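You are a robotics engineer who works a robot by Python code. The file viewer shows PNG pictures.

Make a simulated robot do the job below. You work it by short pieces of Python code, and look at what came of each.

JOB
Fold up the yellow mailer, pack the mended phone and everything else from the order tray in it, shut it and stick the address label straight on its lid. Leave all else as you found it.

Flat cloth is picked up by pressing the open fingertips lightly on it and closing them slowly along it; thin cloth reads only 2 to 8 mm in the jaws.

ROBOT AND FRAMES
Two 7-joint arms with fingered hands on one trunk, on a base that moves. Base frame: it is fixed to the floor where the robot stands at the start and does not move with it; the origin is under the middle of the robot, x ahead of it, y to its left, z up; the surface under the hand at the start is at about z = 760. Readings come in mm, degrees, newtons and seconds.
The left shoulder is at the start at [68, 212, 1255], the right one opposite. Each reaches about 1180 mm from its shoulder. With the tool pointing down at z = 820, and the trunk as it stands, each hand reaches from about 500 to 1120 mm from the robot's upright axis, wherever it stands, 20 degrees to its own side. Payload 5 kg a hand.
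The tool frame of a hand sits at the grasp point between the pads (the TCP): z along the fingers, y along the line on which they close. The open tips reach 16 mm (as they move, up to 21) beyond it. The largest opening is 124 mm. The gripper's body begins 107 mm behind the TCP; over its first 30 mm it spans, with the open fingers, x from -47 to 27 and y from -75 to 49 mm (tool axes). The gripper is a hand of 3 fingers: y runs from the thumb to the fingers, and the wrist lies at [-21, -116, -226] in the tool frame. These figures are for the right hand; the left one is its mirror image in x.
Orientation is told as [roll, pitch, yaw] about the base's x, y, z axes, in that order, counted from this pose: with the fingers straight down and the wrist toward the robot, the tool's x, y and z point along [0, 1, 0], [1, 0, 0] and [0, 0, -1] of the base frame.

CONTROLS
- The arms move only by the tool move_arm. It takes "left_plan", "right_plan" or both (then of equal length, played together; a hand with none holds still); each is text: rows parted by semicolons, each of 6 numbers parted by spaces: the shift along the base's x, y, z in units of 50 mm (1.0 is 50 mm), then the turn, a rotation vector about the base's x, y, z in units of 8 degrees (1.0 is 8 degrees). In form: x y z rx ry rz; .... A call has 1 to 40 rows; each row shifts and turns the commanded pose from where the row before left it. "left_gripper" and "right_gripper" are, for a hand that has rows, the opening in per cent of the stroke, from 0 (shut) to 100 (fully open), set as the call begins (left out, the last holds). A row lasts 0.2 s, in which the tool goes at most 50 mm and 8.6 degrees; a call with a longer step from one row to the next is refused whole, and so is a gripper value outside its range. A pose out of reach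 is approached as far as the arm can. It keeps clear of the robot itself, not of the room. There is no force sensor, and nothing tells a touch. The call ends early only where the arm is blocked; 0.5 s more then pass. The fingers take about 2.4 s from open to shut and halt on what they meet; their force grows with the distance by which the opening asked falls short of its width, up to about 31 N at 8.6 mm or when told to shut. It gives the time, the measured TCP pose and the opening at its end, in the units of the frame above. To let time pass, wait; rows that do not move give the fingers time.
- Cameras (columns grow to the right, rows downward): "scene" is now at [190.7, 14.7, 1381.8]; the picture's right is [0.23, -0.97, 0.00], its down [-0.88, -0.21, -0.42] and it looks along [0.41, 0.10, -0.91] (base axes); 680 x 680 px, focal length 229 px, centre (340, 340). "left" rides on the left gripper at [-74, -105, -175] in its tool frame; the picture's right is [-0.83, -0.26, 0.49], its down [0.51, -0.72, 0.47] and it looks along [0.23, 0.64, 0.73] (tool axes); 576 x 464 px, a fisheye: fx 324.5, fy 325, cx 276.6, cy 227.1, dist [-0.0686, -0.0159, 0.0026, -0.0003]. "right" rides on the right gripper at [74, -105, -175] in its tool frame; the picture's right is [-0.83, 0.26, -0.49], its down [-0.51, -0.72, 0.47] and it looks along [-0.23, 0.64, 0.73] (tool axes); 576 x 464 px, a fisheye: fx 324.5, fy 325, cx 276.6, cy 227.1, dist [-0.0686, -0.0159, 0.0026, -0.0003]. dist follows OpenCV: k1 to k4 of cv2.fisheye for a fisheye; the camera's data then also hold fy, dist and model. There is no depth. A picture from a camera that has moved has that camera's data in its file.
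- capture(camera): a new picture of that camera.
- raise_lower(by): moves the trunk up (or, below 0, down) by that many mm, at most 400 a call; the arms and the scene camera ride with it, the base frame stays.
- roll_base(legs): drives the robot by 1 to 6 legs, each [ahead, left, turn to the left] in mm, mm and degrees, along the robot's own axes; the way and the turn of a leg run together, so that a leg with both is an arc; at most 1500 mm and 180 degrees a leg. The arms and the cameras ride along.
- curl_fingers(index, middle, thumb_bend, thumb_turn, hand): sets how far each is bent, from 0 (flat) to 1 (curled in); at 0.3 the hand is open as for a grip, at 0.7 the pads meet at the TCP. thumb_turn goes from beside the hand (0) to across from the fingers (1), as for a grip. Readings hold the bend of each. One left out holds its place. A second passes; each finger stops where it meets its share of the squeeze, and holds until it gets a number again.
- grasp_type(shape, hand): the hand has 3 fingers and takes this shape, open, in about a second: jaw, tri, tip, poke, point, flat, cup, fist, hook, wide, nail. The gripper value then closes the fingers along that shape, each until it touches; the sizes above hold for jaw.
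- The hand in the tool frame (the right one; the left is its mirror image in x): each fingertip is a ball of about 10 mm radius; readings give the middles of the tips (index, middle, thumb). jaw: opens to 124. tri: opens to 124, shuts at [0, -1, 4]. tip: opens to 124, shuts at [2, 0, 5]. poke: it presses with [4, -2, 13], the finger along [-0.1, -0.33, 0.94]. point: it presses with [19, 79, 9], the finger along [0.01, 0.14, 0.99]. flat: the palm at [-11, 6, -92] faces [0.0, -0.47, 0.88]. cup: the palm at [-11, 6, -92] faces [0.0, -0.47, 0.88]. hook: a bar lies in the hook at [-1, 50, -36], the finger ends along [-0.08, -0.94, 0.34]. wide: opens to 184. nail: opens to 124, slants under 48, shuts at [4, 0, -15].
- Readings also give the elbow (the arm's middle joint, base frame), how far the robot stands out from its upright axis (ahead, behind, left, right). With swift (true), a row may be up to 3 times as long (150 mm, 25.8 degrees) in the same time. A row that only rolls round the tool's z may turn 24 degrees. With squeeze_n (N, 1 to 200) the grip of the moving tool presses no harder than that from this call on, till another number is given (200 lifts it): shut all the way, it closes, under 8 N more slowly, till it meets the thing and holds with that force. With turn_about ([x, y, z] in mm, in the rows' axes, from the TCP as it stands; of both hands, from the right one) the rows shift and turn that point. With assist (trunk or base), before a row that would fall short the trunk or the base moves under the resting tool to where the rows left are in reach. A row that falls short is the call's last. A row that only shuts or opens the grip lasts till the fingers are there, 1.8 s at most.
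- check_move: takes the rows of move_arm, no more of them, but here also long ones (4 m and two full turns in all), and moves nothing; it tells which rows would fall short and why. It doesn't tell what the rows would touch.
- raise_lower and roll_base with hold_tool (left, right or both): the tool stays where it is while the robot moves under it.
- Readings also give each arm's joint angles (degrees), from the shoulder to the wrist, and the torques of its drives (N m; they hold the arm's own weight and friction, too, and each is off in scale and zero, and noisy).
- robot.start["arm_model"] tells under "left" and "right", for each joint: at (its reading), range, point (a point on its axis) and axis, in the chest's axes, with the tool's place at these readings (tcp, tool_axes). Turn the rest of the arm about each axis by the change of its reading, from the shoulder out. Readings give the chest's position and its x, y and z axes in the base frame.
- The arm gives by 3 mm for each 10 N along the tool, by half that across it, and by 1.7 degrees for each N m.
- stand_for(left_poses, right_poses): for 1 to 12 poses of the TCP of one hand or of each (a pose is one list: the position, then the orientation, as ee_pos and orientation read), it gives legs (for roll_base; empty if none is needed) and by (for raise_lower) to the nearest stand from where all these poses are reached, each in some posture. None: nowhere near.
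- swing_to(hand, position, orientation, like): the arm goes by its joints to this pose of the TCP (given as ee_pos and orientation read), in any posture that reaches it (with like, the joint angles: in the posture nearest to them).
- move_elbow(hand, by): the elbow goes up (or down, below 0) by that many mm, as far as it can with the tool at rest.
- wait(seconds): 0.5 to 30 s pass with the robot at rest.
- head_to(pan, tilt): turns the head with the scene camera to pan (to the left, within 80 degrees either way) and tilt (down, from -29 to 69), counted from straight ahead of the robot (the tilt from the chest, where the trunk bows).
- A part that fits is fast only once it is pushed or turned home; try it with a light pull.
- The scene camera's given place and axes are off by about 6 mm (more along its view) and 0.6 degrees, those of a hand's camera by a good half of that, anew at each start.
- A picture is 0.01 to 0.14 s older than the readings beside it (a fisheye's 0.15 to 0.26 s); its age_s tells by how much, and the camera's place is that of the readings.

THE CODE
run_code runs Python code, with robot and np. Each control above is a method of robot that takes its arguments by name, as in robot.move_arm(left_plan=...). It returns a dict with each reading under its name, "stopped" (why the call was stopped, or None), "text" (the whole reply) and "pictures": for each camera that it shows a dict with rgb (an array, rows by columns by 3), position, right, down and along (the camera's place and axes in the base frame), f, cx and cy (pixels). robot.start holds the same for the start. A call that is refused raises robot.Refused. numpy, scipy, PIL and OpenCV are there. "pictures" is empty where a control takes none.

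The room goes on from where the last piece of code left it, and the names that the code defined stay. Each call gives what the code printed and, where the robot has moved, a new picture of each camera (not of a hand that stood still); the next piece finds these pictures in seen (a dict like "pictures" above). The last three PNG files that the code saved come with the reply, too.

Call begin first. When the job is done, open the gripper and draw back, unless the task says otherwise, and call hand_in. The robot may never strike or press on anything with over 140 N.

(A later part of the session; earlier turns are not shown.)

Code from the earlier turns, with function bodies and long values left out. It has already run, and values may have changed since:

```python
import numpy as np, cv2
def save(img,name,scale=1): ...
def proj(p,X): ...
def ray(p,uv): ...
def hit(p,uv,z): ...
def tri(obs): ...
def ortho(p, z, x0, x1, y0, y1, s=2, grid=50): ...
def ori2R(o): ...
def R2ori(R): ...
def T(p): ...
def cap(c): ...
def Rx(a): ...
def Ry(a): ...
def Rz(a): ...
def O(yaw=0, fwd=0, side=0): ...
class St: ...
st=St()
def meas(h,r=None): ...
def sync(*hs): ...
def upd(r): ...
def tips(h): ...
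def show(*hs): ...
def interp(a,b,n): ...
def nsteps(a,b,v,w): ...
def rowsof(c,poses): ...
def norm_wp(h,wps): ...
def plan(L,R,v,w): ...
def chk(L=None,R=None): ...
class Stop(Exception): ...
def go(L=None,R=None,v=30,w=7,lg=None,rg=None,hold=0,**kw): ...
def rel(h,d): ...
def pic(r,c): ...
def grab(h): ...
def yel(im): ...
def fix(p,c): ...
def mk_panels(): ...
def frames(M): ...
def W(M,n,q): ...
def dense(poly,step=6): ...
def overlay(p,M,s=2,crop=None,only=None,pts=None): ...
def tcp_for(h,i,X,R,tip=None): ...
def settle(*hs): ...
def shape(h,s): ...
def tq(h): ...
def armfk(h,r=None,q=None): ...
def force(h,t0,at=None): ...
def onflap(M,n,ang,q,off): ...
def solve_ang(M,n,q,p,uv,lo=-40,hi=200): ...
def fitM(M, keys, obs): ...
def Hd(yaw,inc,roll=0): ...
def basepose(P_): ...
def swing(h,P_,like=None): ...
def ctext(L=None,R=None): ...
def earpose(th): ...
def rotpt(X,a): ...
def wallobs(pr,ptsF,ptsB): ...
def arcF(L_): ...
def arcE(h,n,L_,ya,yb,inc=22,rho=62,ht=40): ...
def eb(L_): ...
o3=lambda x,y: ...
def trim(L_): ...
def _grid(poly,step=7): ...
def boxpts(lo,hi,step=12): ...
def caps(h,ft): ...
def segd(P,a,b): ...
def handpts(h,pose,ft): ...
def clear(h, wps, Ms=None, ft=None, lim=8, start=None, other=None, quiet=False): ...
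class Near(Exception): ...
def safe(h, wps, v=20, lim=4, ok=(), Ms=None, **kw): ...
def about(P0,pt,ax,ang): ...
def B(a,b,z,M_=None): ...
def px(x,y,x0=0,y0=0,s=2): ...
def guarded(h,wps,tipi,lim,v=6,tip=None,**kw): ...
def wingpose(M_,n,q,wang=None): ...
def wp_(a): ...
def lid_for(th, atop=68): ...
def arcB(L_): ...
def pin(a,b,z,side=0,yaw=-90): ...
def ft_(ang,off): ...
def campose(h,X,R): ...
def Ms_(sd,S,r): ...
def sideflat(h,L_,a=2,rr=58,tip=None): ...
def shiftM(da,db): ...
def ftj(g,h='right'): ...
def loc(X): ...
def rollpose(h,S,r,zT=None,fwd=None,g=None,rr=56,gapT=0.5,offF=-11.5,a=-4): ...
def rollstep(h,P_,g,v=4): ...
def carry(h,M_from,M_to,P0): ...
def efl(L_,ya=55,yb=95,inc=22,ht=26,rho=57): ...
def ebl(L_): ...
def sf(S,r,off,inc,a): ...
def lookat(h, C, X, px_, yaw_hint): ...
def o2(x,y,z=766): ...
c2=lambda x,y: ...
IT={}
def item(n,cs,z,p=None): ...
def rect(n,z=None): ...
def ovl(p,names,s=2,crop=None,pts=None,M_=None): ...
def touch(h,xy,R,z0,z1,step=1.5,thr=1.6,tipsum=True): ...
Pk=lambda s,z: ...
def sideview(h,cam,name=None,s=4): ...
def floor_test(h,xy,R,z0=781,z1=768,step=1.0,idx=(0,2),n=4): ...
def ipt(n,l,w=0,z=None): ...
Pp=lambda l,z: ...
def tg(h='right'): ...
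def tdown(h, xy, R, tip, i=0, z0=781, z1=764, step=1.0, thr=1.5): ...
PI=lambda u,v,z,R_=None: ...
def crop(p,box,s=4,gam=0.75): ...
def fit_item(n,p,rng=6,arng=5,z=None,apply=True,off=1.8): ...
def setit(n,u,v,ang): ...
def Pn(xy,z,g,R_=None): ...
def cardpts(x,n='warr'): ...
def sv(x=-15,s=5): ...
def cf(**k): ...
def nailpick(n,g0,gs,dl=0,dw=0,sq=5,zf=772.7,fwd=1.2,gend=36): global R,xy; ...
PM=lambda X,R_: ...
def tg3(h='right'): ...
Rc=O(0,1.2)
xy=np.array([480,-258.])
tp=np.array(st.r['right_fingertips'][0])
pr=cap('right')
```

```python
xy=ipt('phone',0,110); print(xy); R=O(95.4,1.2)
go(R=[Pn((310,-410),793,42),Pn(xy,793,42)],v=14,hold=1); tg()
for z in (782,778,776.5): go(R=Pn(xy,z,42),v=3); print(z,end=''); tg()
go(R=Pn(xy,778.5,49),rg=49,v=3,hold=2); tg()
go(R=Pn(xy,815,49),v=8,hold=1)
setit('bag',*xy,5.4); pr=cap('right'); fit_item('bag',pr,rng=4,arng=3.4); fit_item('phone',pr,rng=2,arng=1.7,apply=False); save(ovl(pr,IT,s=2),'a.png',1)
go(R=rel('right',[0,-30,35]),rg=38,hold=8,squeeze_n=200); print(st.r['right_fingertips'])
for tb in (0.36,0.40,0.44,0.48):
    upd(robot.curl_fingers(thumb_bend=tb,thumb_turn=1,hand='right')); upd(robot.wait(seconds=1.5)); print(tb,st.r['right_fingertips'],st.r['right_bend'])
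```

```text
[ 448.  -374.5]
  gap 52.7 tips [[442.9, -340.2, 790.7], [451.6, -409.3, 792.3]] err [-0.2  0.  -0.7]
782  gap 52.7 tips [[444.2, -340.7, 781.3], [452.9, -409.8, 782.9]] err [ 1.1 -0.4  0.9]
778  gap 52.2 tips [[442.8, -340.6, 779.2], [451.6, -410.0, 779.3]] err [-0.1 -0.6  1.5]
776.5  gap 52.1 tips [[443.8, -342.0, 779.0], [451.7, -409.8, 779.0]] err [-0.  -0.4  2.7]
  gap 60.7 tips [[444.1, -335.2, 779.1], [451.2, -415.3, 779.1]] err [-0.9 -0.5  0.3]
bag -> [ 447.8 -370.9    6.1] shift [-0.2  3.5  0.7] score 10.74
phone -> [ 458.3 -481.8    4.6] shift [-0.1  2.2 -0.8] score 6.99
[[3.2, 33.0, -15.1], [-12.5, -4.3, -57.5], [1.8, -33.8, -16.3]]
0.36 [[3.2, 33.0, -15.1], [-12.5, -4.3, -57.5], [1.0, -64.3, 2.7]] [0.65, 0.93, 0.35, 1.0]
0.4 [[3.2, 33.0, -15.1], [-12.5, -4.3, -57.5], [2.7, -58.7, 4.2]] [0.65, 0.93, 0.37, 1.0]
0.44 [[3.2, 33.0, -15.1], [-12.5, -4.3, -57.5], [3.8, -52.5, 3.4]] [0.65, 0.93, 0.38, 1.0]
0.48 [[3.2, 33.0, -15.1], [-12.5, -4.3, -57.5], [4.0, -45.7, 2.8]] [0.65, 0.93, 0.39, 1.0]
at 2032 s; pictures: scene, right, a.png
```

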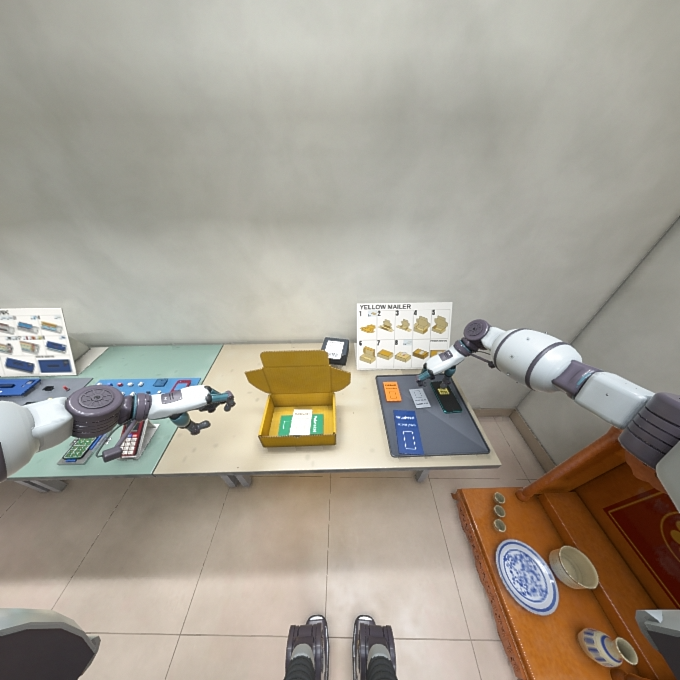

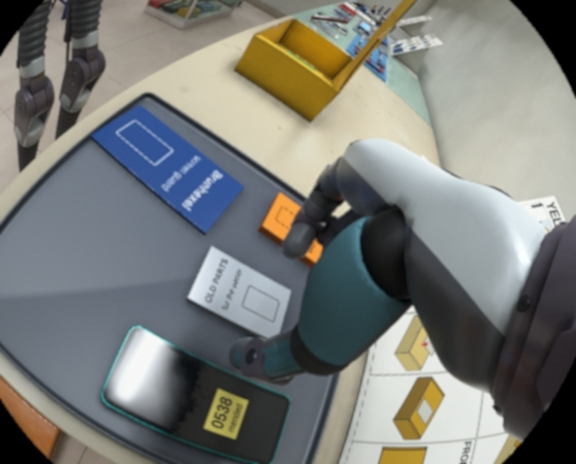

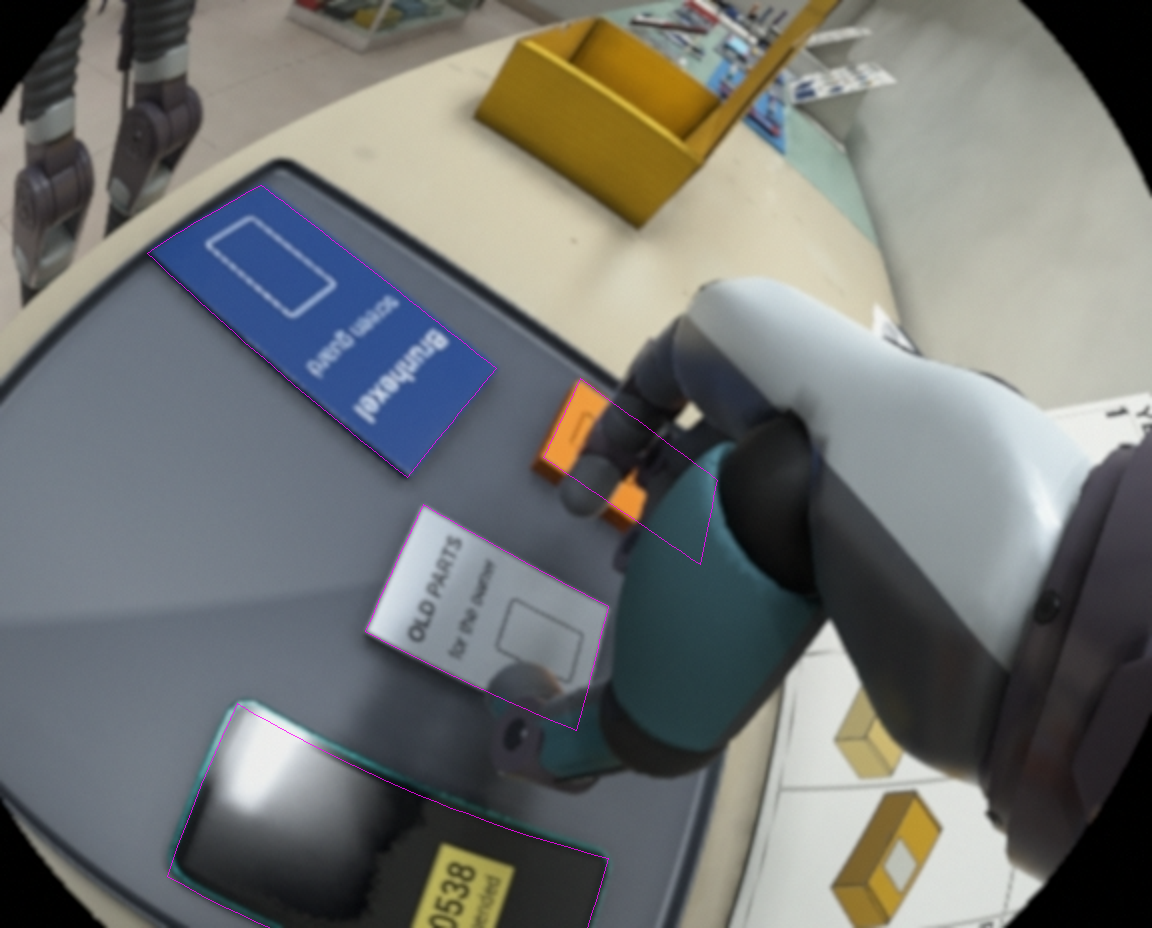

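```python
LTRAY=((385,-180,860),O(-25,50))
safe('left',[((250,60,995),O(-50,25)),((320,-160,950),O(-30,42)),LTRAY],v=30,lim=12)
upd(robot.curl_fingers(thumb_bend=0.36,thumb_turn=1,hand='right')); upd(robot.wait(seconds=1.0))
ft=np.array(st.r['right_fingertips']); print(ft)
TI=ft[0].copy(); TT=ft[2].copy()
pr=cap('right'); IT['phone']['W']=73.; IT['phone']['L']=150.; fit_item('phone',pr,rng=2,arng=1.7)
save(np.array(ortho(pr,771.5,360,580,-570,-320,4,grid=20)),'a.png',1)
```

```text
[[  3.2  33.  -15.1]
 [-12.5  -4.3 -57.5]
 [  0.6 -63.    4.4]]
phone -> [ 456.  -480.2    5.9] shift [-2.4  3.8  0.5] score 7.41
at 2038 s; pictures: scene, right, left, a.png
```

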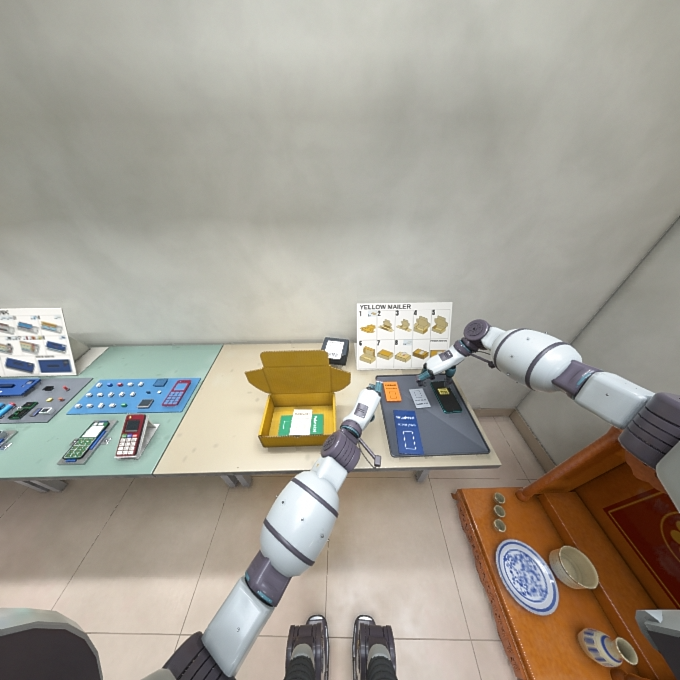

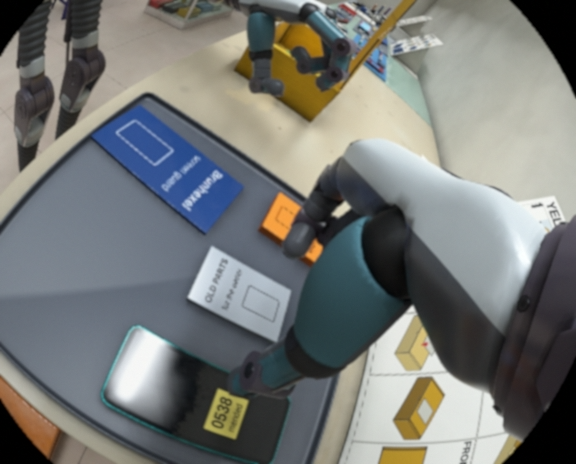

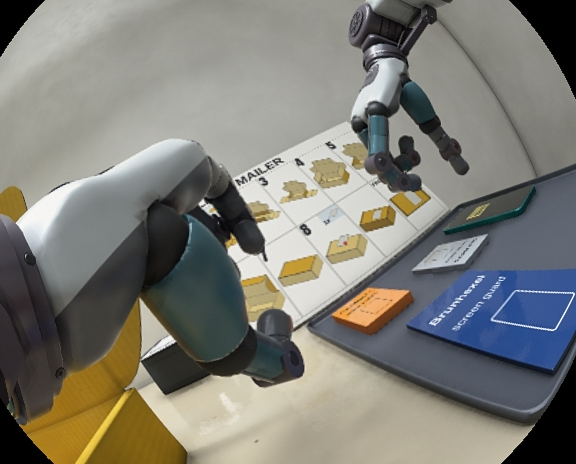

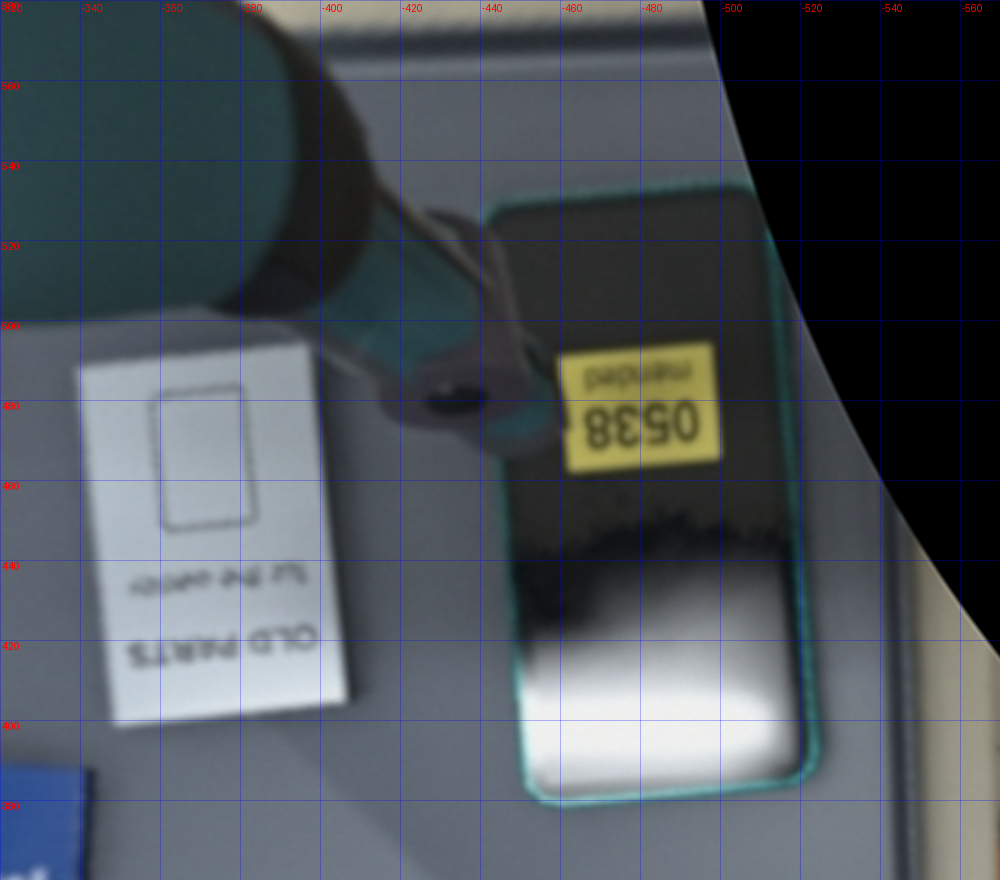

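```python
IT['phone'].update(W=74.5,L=151.5); setit('phone',456.3,-482.3,5.5)
upd(robot.curl_fingers(thumb_bend=0.345,thumb_turn=1,hand='right')); upd(robot.wait(seconds=0.5)); TT=np.array(st.r['right_fingertips'][2]); print(TT)
f0=-10.5; yawp=95.5
PT=lambda X,f,tip=None:(np.array(X,float)-O(yawp,f)@(TT if tip is None else tip),O(yawp,f))
txy=ipt('phone',0,-37.25-10.8); print(txy)
safe('right',[PT(np.r_[txy,825],f0)],v=15,lim=8); go(R=PT(np.r_[txy,792],f0),v=8,hold=1); tg()
txy=txy-(tips('right')[2,:2]-txy)*0.8
for z in (784,780,777,775,773.5): go(R=PT(np.r_[txy,z],f0),v=3); print(z,end=''); tg()
def both(bl=(400,150,576,300),br=(130,190,400,420)):
    a=crop(cap('right'),br,3); b=crop(cap('left'),bl,5); h=max(a.shape[0],b.shape[0])
    return np.hstack([np.pad(x,((0,h-x.shape[0]),(0,0),(0,0))) for x in (a,b)])
save(both(),'a.png',1)
```

```text
[ -0.1 -66.2   4.5]
[ 460.9 -530.1]
  gap 87.0 tips [[446.9, -429.1, 793.6], [459.8, -529.4, 792.4]] err [-1.1  0.7  0.4]
784  gap 87.0 tips [[448.2, -430.0, 785.2], [461.3, -530.3, 784.0]] err [-0.6  0.4  0. ]
780  gap 87.0 tips [[446.8, -429.8, 781.8], [459.8, -530.1, 780.6]] err [-2.   0.6  0.6]
777  gap 87.1 tips [[447.7, -430.7, 778.0], [460.6, -531.0, 777.0]] err [-1.1 -0.3 -0.2]
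775  gap 86.5 tips [[448.3, -429.7, 776.4], [461.5, -529.6, 776.3]] err [-0.5  0.7  0.2]
773.5  gap 86.6 tips [[448.0, -430.3, 775.1], [461.1, -530.2, 775.0]] err [-0.8  0.1  0.4]
at 2046 s; pictures: scene, right, a.png
```

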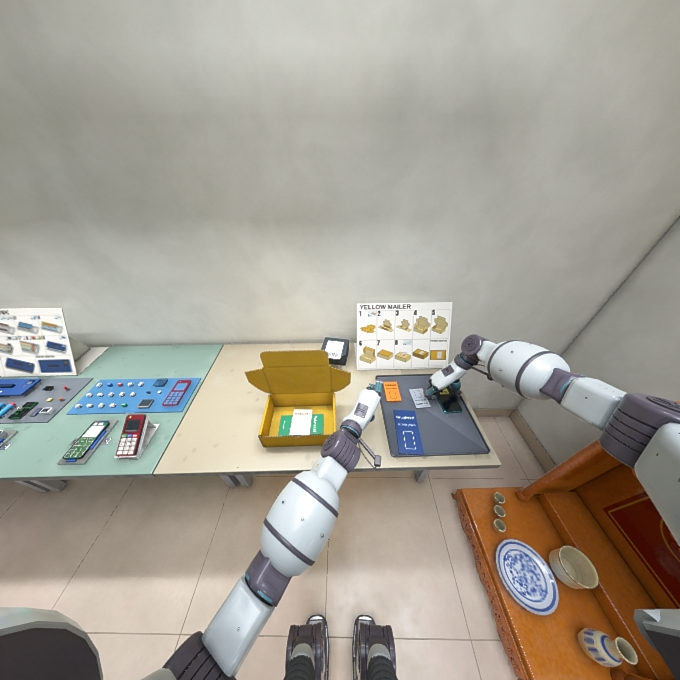

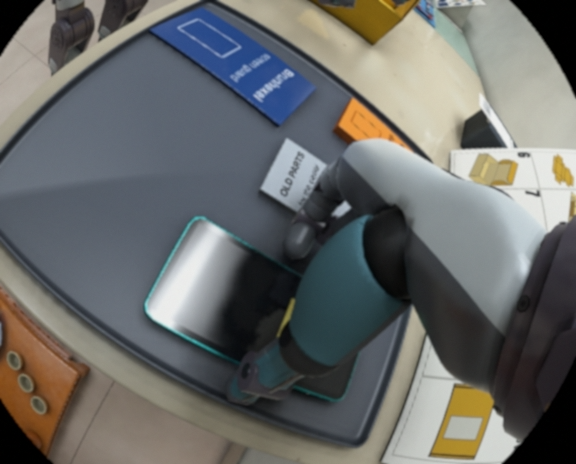

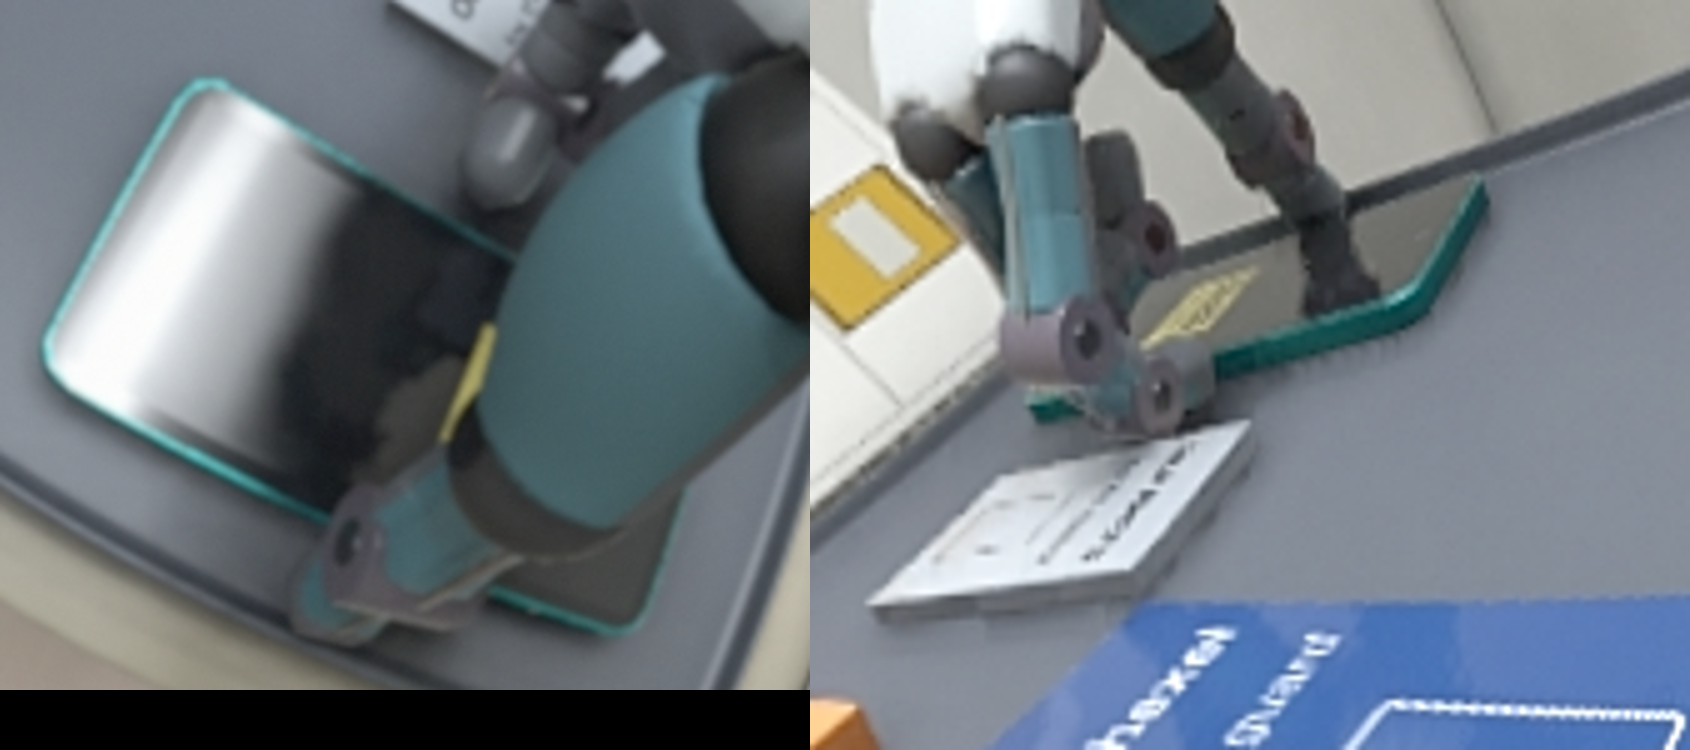

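```python
go(R=PT(np.r_[txy,772.3],f0),v=3,hold=1,squeeze_n=6); tg()
upd(robot.curl_fingers(thumb_bend=0.47,thumb_turn=1,hand='right')); tg(); upd(robot.wait(seconds=0.8)); tg(); print(st.r['right_fingertips'],st.r['right_bend'])
a=both()
TT2=np.array(st.r['right_fingertips'][2]); P0=st.cmd['right']; piv=P0[0]+P0[1]@TT2; print(piv)
go(R=PT(piv,f0+5,TT2),w=1.2,hold=1); tg()
save(np.vstack([a,both()]),'a.png',1)
```

```text
gap 86.6 tips [[447.4, -429.9, 773.9], [459.7, -531.5, 773.3]] err [-1.3  0.5  0.4]
  gap 87.0 tips [[447.4, -430.2, 773.7], [459.5, -530.8, 774.2]] err [-1.4  0.2  0.2]
  gap 87.7 tips [[447.3, -429.9, 773.7], [459.5, -531.3, 775.9]] err [-1.5  0.5  0.2]
[[3.2, 33.0, -15.1], [-12.5, -4.3, -57.5], [0.8, -67.7, 1.4]] [0.65, 0.93, 0.37, 1.0]
[ 461.  -531.7  775.6]
  gap 87.8 tips [[448.5, -431.3, 782.4], [457.4, -533.2, 775.4]] err [-0.3 -0.7 -0. ]
at 2050 s; pictures: scene, right, a.png
```

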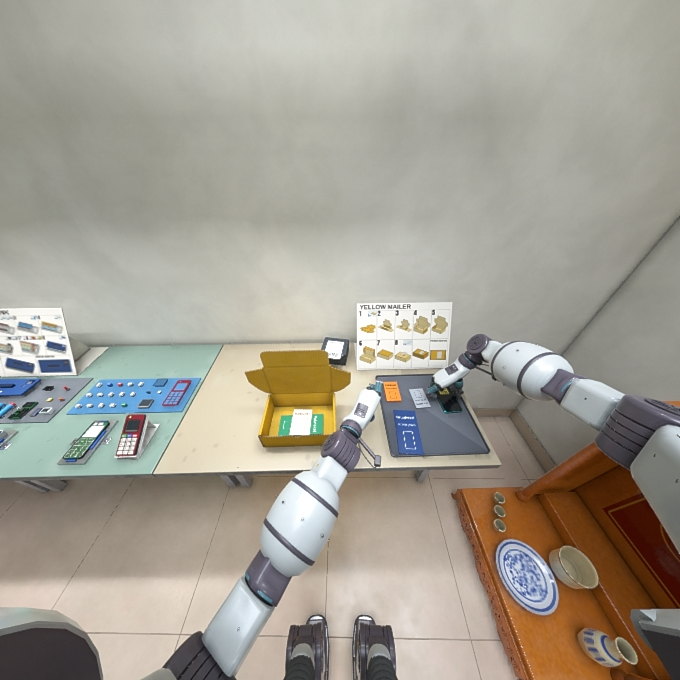

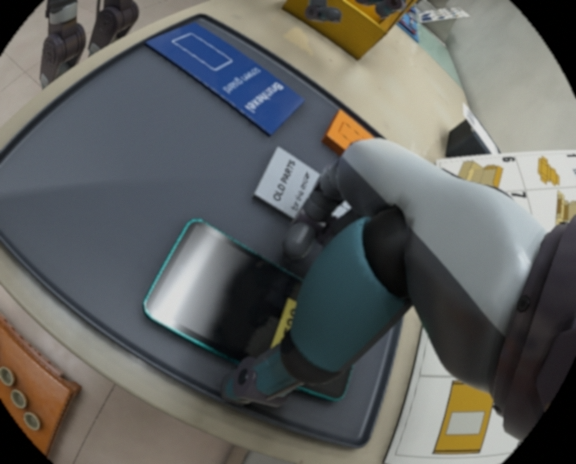

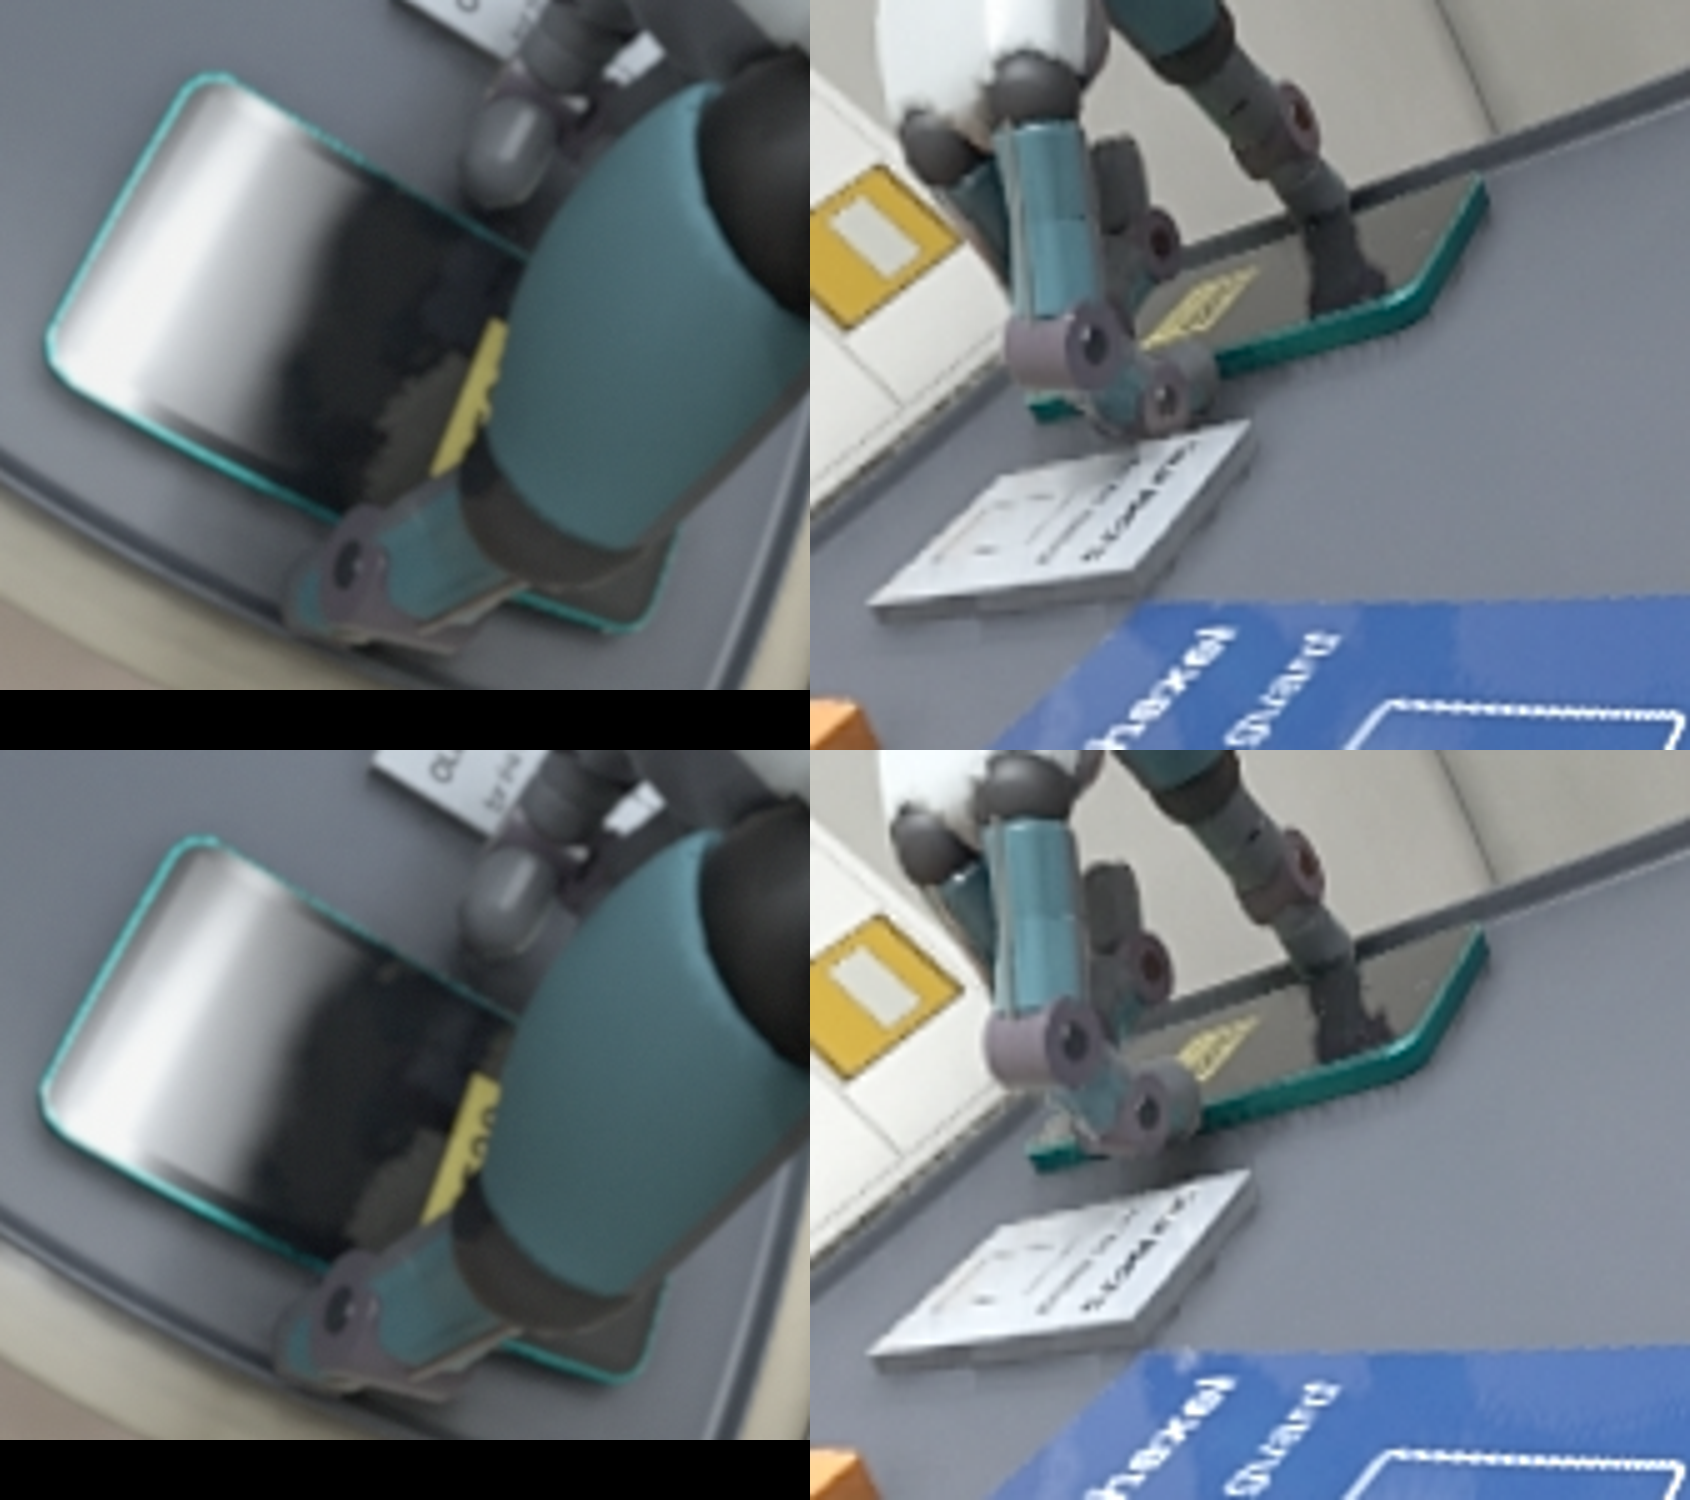

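```python
f0=-11.3
go(R=PT(np.r_[txy+[0,1],776.5],f0+1),v=2,w=1.5,hold=1,squeeze_n=12)
upd(robot.curl_fingers(thumb_bend=0.35,thumb_turn=1,hand='right')); upd(robot.wait(seconds=0.5)); tg(); print(st.r['right_fingertips'],st.r['right_bend'])
go(R=PT(np.r_[txy+[0,1],774.3],f0),v=2,w=1.5,hold=1); tg()
upd(robot.curl_fingers(thumb_bend=0.45,thumb_turn=1,hand='right')); tg(); upd(robot.wait(seconds=0.8)); tg(); print(st.r['right_fingertips'],st.r['right_bend'])
save(both(),'a.png',1)
```

```text
gap 86.0 tips [[448.2, -429.4, 778.3], [456.6, -530.0, 776.9]] err [-0.6 -0.   0.2]
[[3.2, 33.0, -15.1], [-12.5, -4.3, -57.5], [4.5, -66.0, 4.3]] [0.65, 0.93, 0.34, 1.0]
  gap 85.9 tips [[447.3, -430.8, 773.5], [456.3, -530.7, 774.1]] err [-1.4 -1.3 -0.7]
  gap 86.6 tips [[447.1, -430.7, 773.5], [458.0, -531.7, 775.4]] err [-1.6 -1.3 -0.7]
  gap 86.6 tips [[447.1, -430.7, 773.5], [458.0, -531.7, 775.4]] err [-1.6 -1.3 -0.7]
[[3.2, 33.0, -15.1], [-12.5, -4.3, -57.5], [2.3, -67.1, 2.6]] [0.65, 0.93, 0.36, 1.0]
at 2056 s; pictures: scene, right, a.png
```

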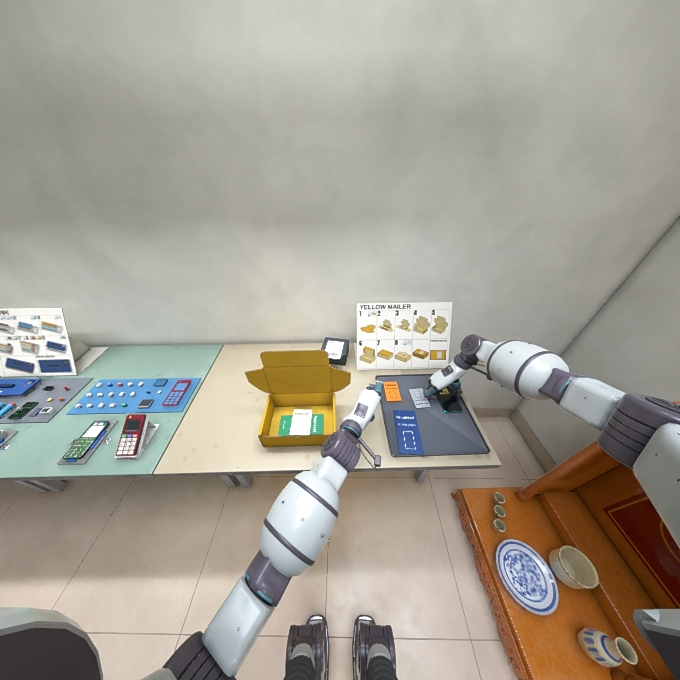

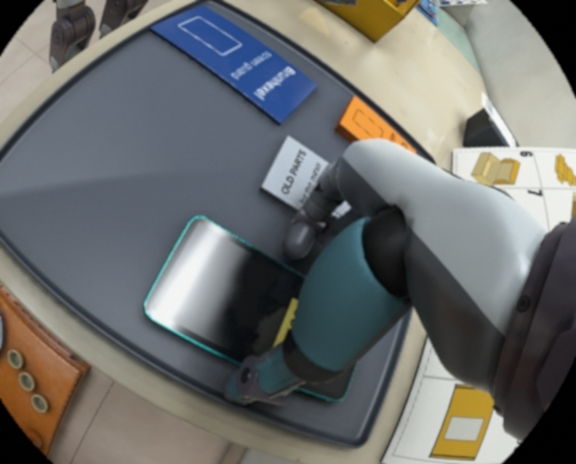

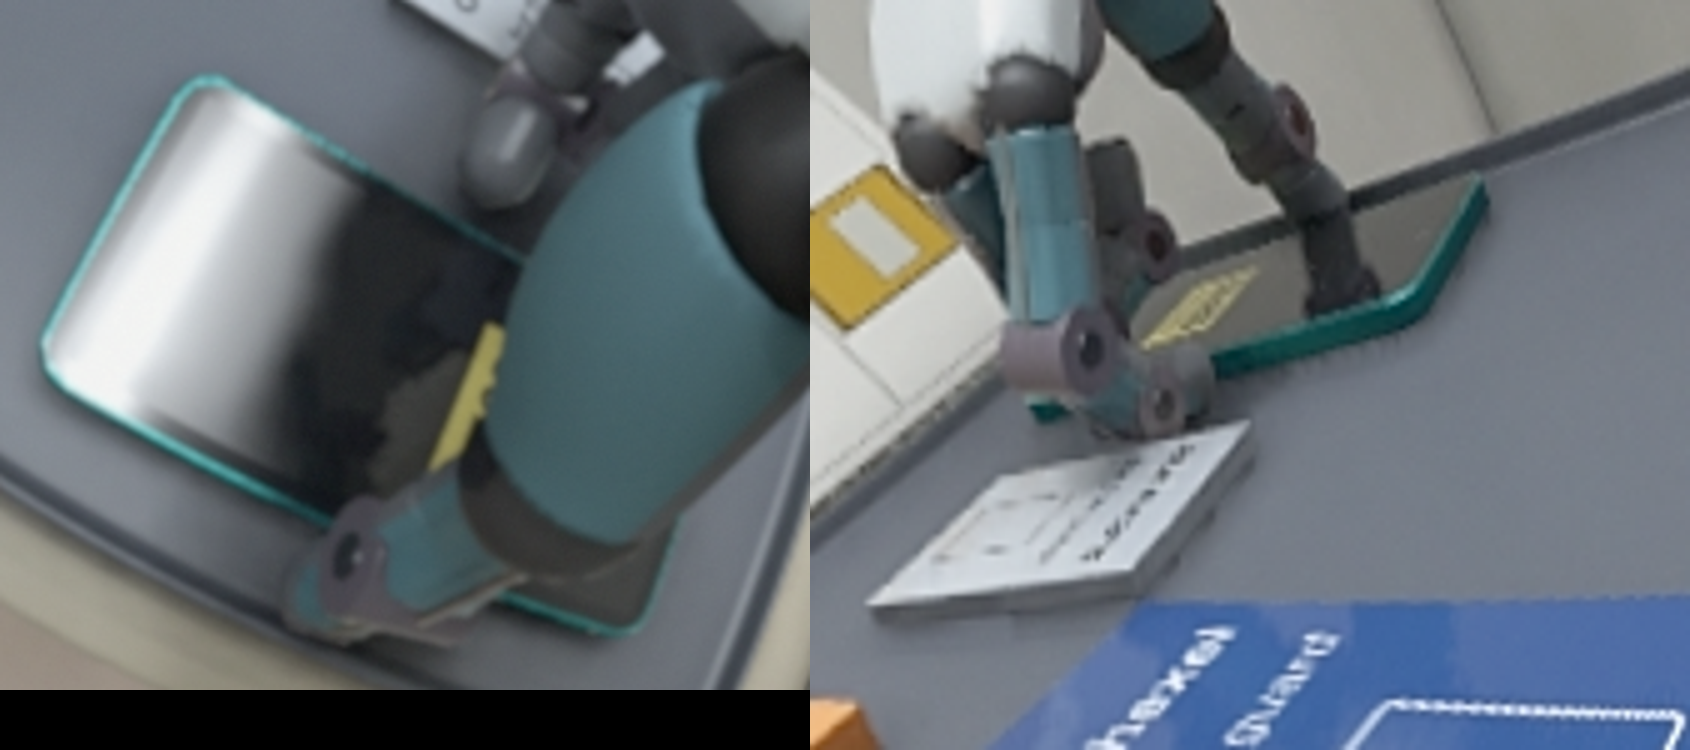

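```python
upd(robot.curl_fingers(thumb_bend=0.345,thumb_turn=1,hand='right'))
go(R=rel('right',[0,0,22]),v=5,hold=1); print(st.r['right_fingertips'],st.r['right_bend'])
for sq in (12,6):
    go(R=rel('right',[0,0,0]),squeeze_n=sq)
    r=upd(robot.curl_fingers(thumb_bend=0.45,thumb_turn=1,hand='right')); print(sq,st.r['right_fingertips'],st.r['right_bend'],r['stopped'])
    upd(robot.wait(seconds=0.8)); print(st.r['right_fingertips'],st.r['right_bend'])
    upd(robot.curl_fingers(thumb_bend=0.345,thumb_turn=1,hand='right')); upd(robot.wait(seconds=0.5)); print(st.r['right_fingertips'],st.r['right_bend'])
pr=cap('right'); fit_item('phone',pr,rng=2,arng=1.7,apply=False)
save(np.array(ortho(pr,771.5,360,580,-570,-320,4,grid=20)),'a.png',1)
```

```text
[[3.2, 33.0, -15.1], [-12.5, -4.3, -57.5], [0.7, -66.8, 2.6]] [0.65, 0.93, 0.34, 1.0]
12 [[3.2, 33.0, -15.1], [-12.5, -4.3, -57.5], [3.5, -56.3, 3.9]] [0.65, 0.93, 0.38, 1.0] None
[[3.2, 33.0, -15.1], [-12.5, -4.3, -57.5], [7.2, -55.6, 3.3]] [0.65, 0.93, 0.38, 1.0]
[[3.2, 33.0, -15.1], [-12.5, -4.3, -57.5], [1.2, -66.9, 3.8]] [0.65, 0.93, 0.34, 1.0]
6 [[3.2, 33.0, -15.1], [-12.5, -4.3, -57.5], [5.9, -60.0, 3.3]] [0.65, 0.93, 0.38, 1.0] None
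[[3.2, 33.0, -15.1], [-12.5, -4.3, -57.5], [8.4, -57.3, 3.6]] [0.65, 0.93, 0.38, 1.0]
[[3.2, 33.0, -15.1], [-12.5, -4.3, -57.5], [5.6, -66.3, 3.3]] [0.65, 0.93, 0.34, 0.98]
phone -> [ 456.8 -484.2    3.3] shift [ 0.5 -1.9 -2.2] score 7.14
at 2066 s; pictures: scene, right, a.png
```

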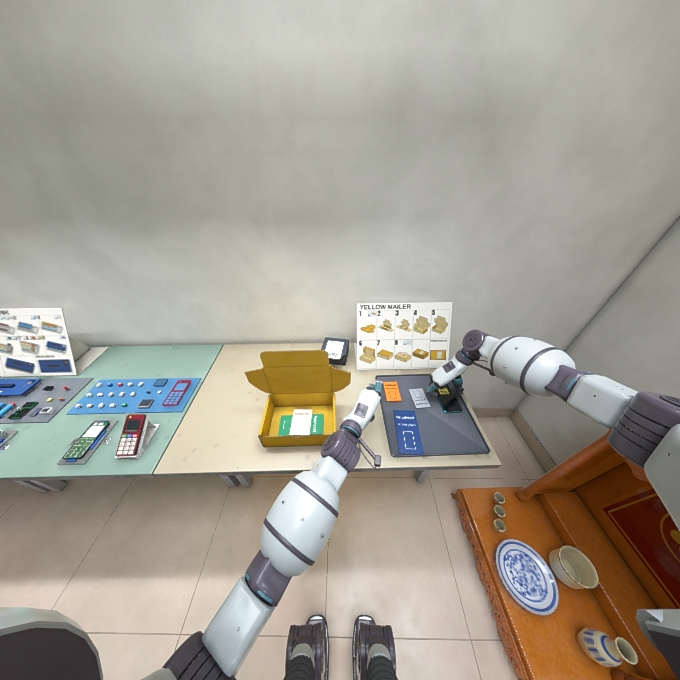

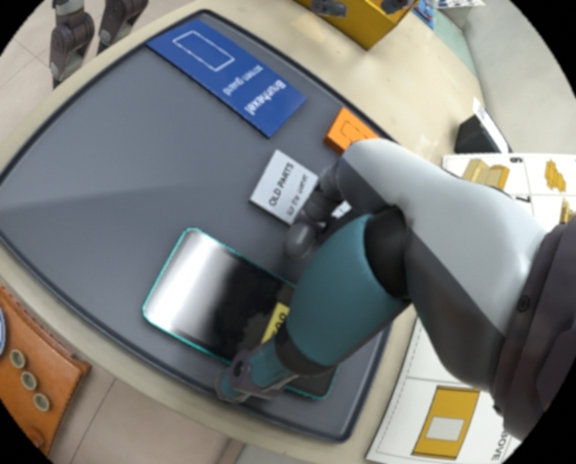

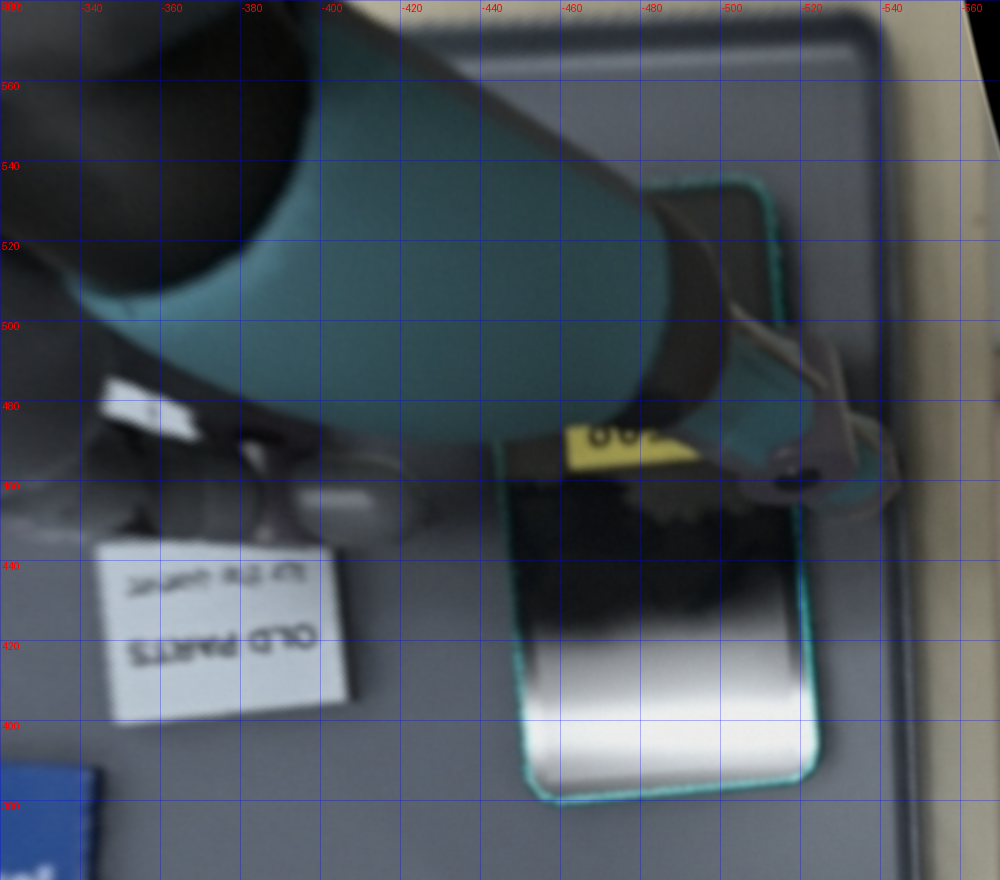

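```python
go(R=rel('right',[0,0,0]),squeeze_n=200)
upd(robot.curl_fingers(thumb_bend=0.30,thumb_turn=1,hand='right')); upd(robot.curl_fingers(thumb_bend=0.355,thumb_turn=1,hand='right')); upd(robot.wait(seconds=0.5)); print(st.r['right_fingertips'],st.r['right_bend'])
f0=-11.7; TTc=np.array([2.5,-57.5,3.8]); cxy=ipt('phone',0,-37.25-10.5+8.0); print(cxy)
for z in (785,779,776,774.3): go(R=PT(np.r_[cxy,z],f0,TTc),v=3); print(z,end=''); tg()
for tb in (0.385,0.41,0.43):
    upd(robot.curl_fingers(thumb_bend=tb,thumb_turn=1,hand='right')); print(tb,st.r['right_fingertips'],st.r['right_bend']); tg()
save(both(),'a.png',1)
```

```text
[[3.2, 33.0, -15.1], [-12.5, -4.3, -57.5], [-0.3, -65.4, 4.6]] [0.65, 0.93, 0.34, 1.0]
[ 460.1 -521.9]
785  gap 85.5 tips [[449.7, -430.5, 786.1], [462.9, -530.1, 786.8]] err [-0.8 -0.6  0.9]
779  gap 85.5 tips [[450.8, -430.6, 780.0], [464.0, -530.2, 780.3]] err [ 0.3 -0.7  0.7]
776  gap 85.5 tips [[449.8, -430.1, 775.9], [463.1, -529.6, 776.2]] err [-0.6 -0.1 -0.4]
774.3  gap 85.5 tips [[450.1, -429.9, 774.9], [463.3, -529.5, 775.4]] err [-0.4 -0.   0.4]
0.385 [[2.4, 34.3, -14.6], [-12.5, -4.3, -57.5], [8.2, -59.5, 3.6]] [0.64, 0.93, 0.36, 1.0]
  gap 80.1 tips [[450.3, -428.5, 774.4], [453.8, -524.1, 775.2]] err [-0.8  0.2  0.5]
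0.41 [[2.4, 34.3, -14.6], [-12.5, -4.3, -57.5], [7.6, -55.0, 3.3]] [0.64, 0.93, 0.39, 1.0]
  gap 76.0 tips [[450.4, -428.9, 774.4], [454.1, -520.1, 774.6]] err [-0.8 -0.2  0.5]
0.43 [[2.4, 34.3, -14.6], [-12.5, -4.3, -57.5], [8.6, -56.3, 3.3]] [0.64, 0.93, 0.37, 1.0]
  gap 76.6 tips [[450.2, -428.8, 774.5], [453.0, -521.4, 774.9]] err [-0.9 -0.1  0.6]
at 2076 s; pictures: scene, right, a.png
```

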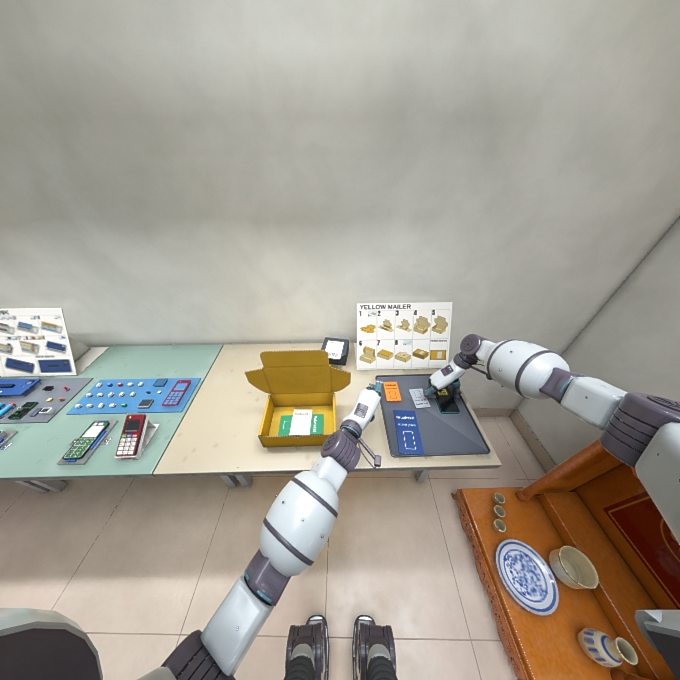

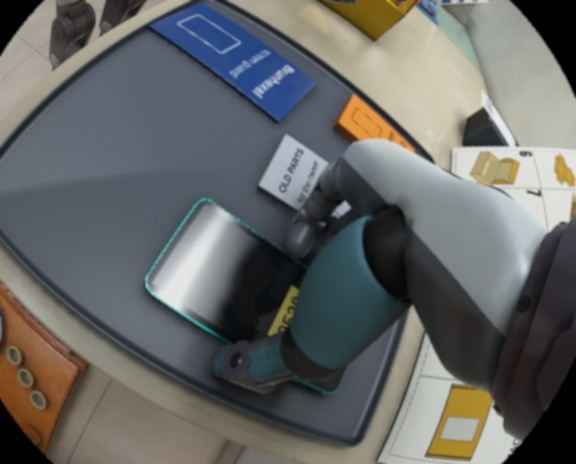

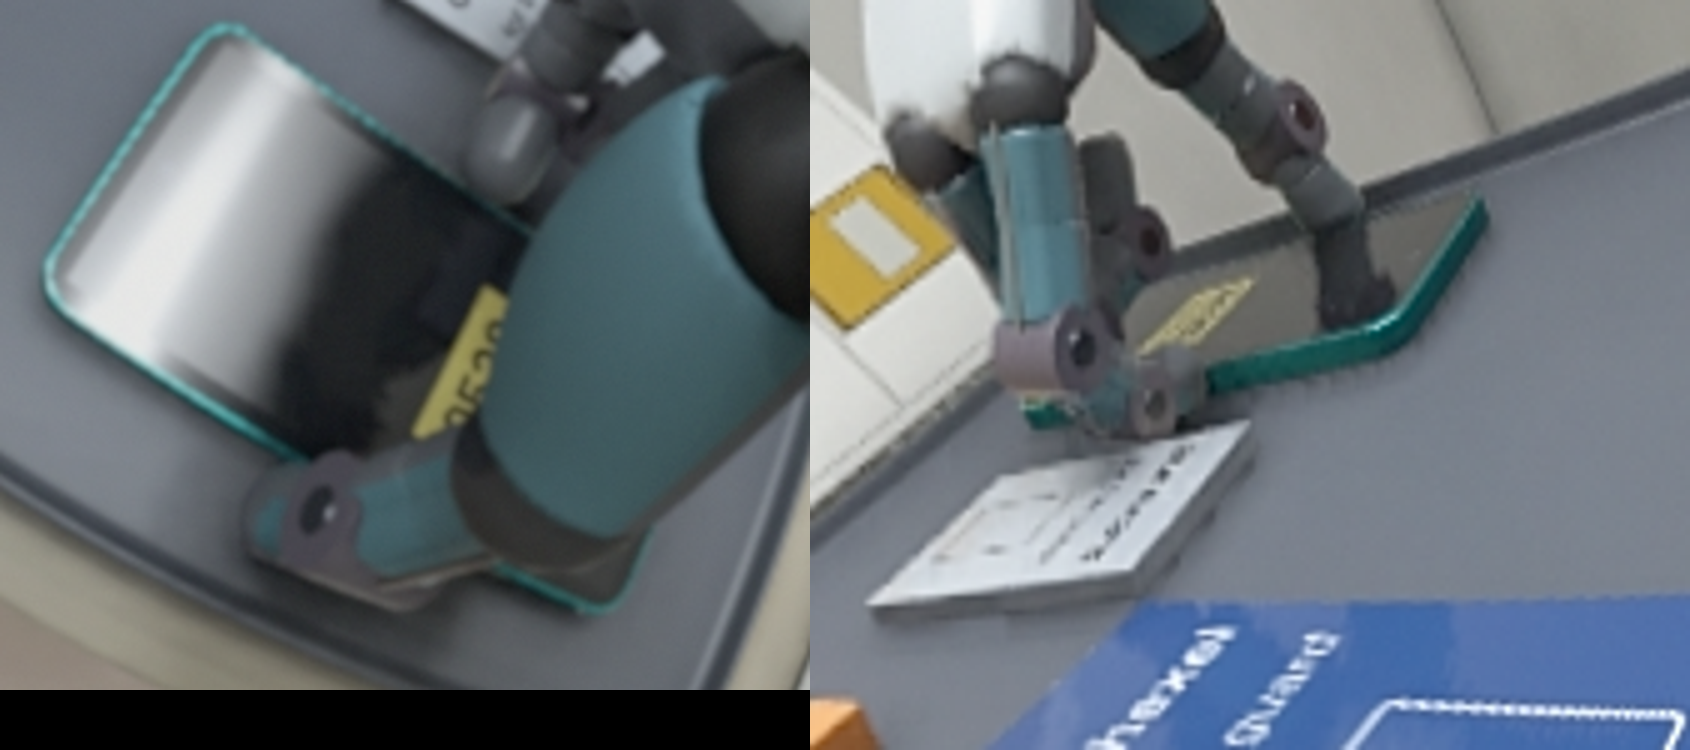

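```python
TT2=np.array(st.r['right_fingertips'][2]); P0=st.cmd['right']; piv=P0[0]+P0[1]@TT2; print(piv)
ims=[]
for df in (5,10):
    go(R=PT(piv+[0,0,-0.4],f0+df,TT2),w=1.2,hold=1); tg(); ims.append(both())
save(np.vstack(ims),'a.png',1)
```

```text
[ 453.9 -521.2  774.5]
  gap 77.8 tips [[451.1, -430.6, 781.2], [454.3, -524.2, 774.7]] err [-0.1 -1.7 -0.2]
  gap 79.3 tips [[451.5, -429.9, 789.8], [451.9, -524.4, 774.5]] err [ 0.2 -0.   0.6]
at 2080 s; pictures: scene, right, a.png
```

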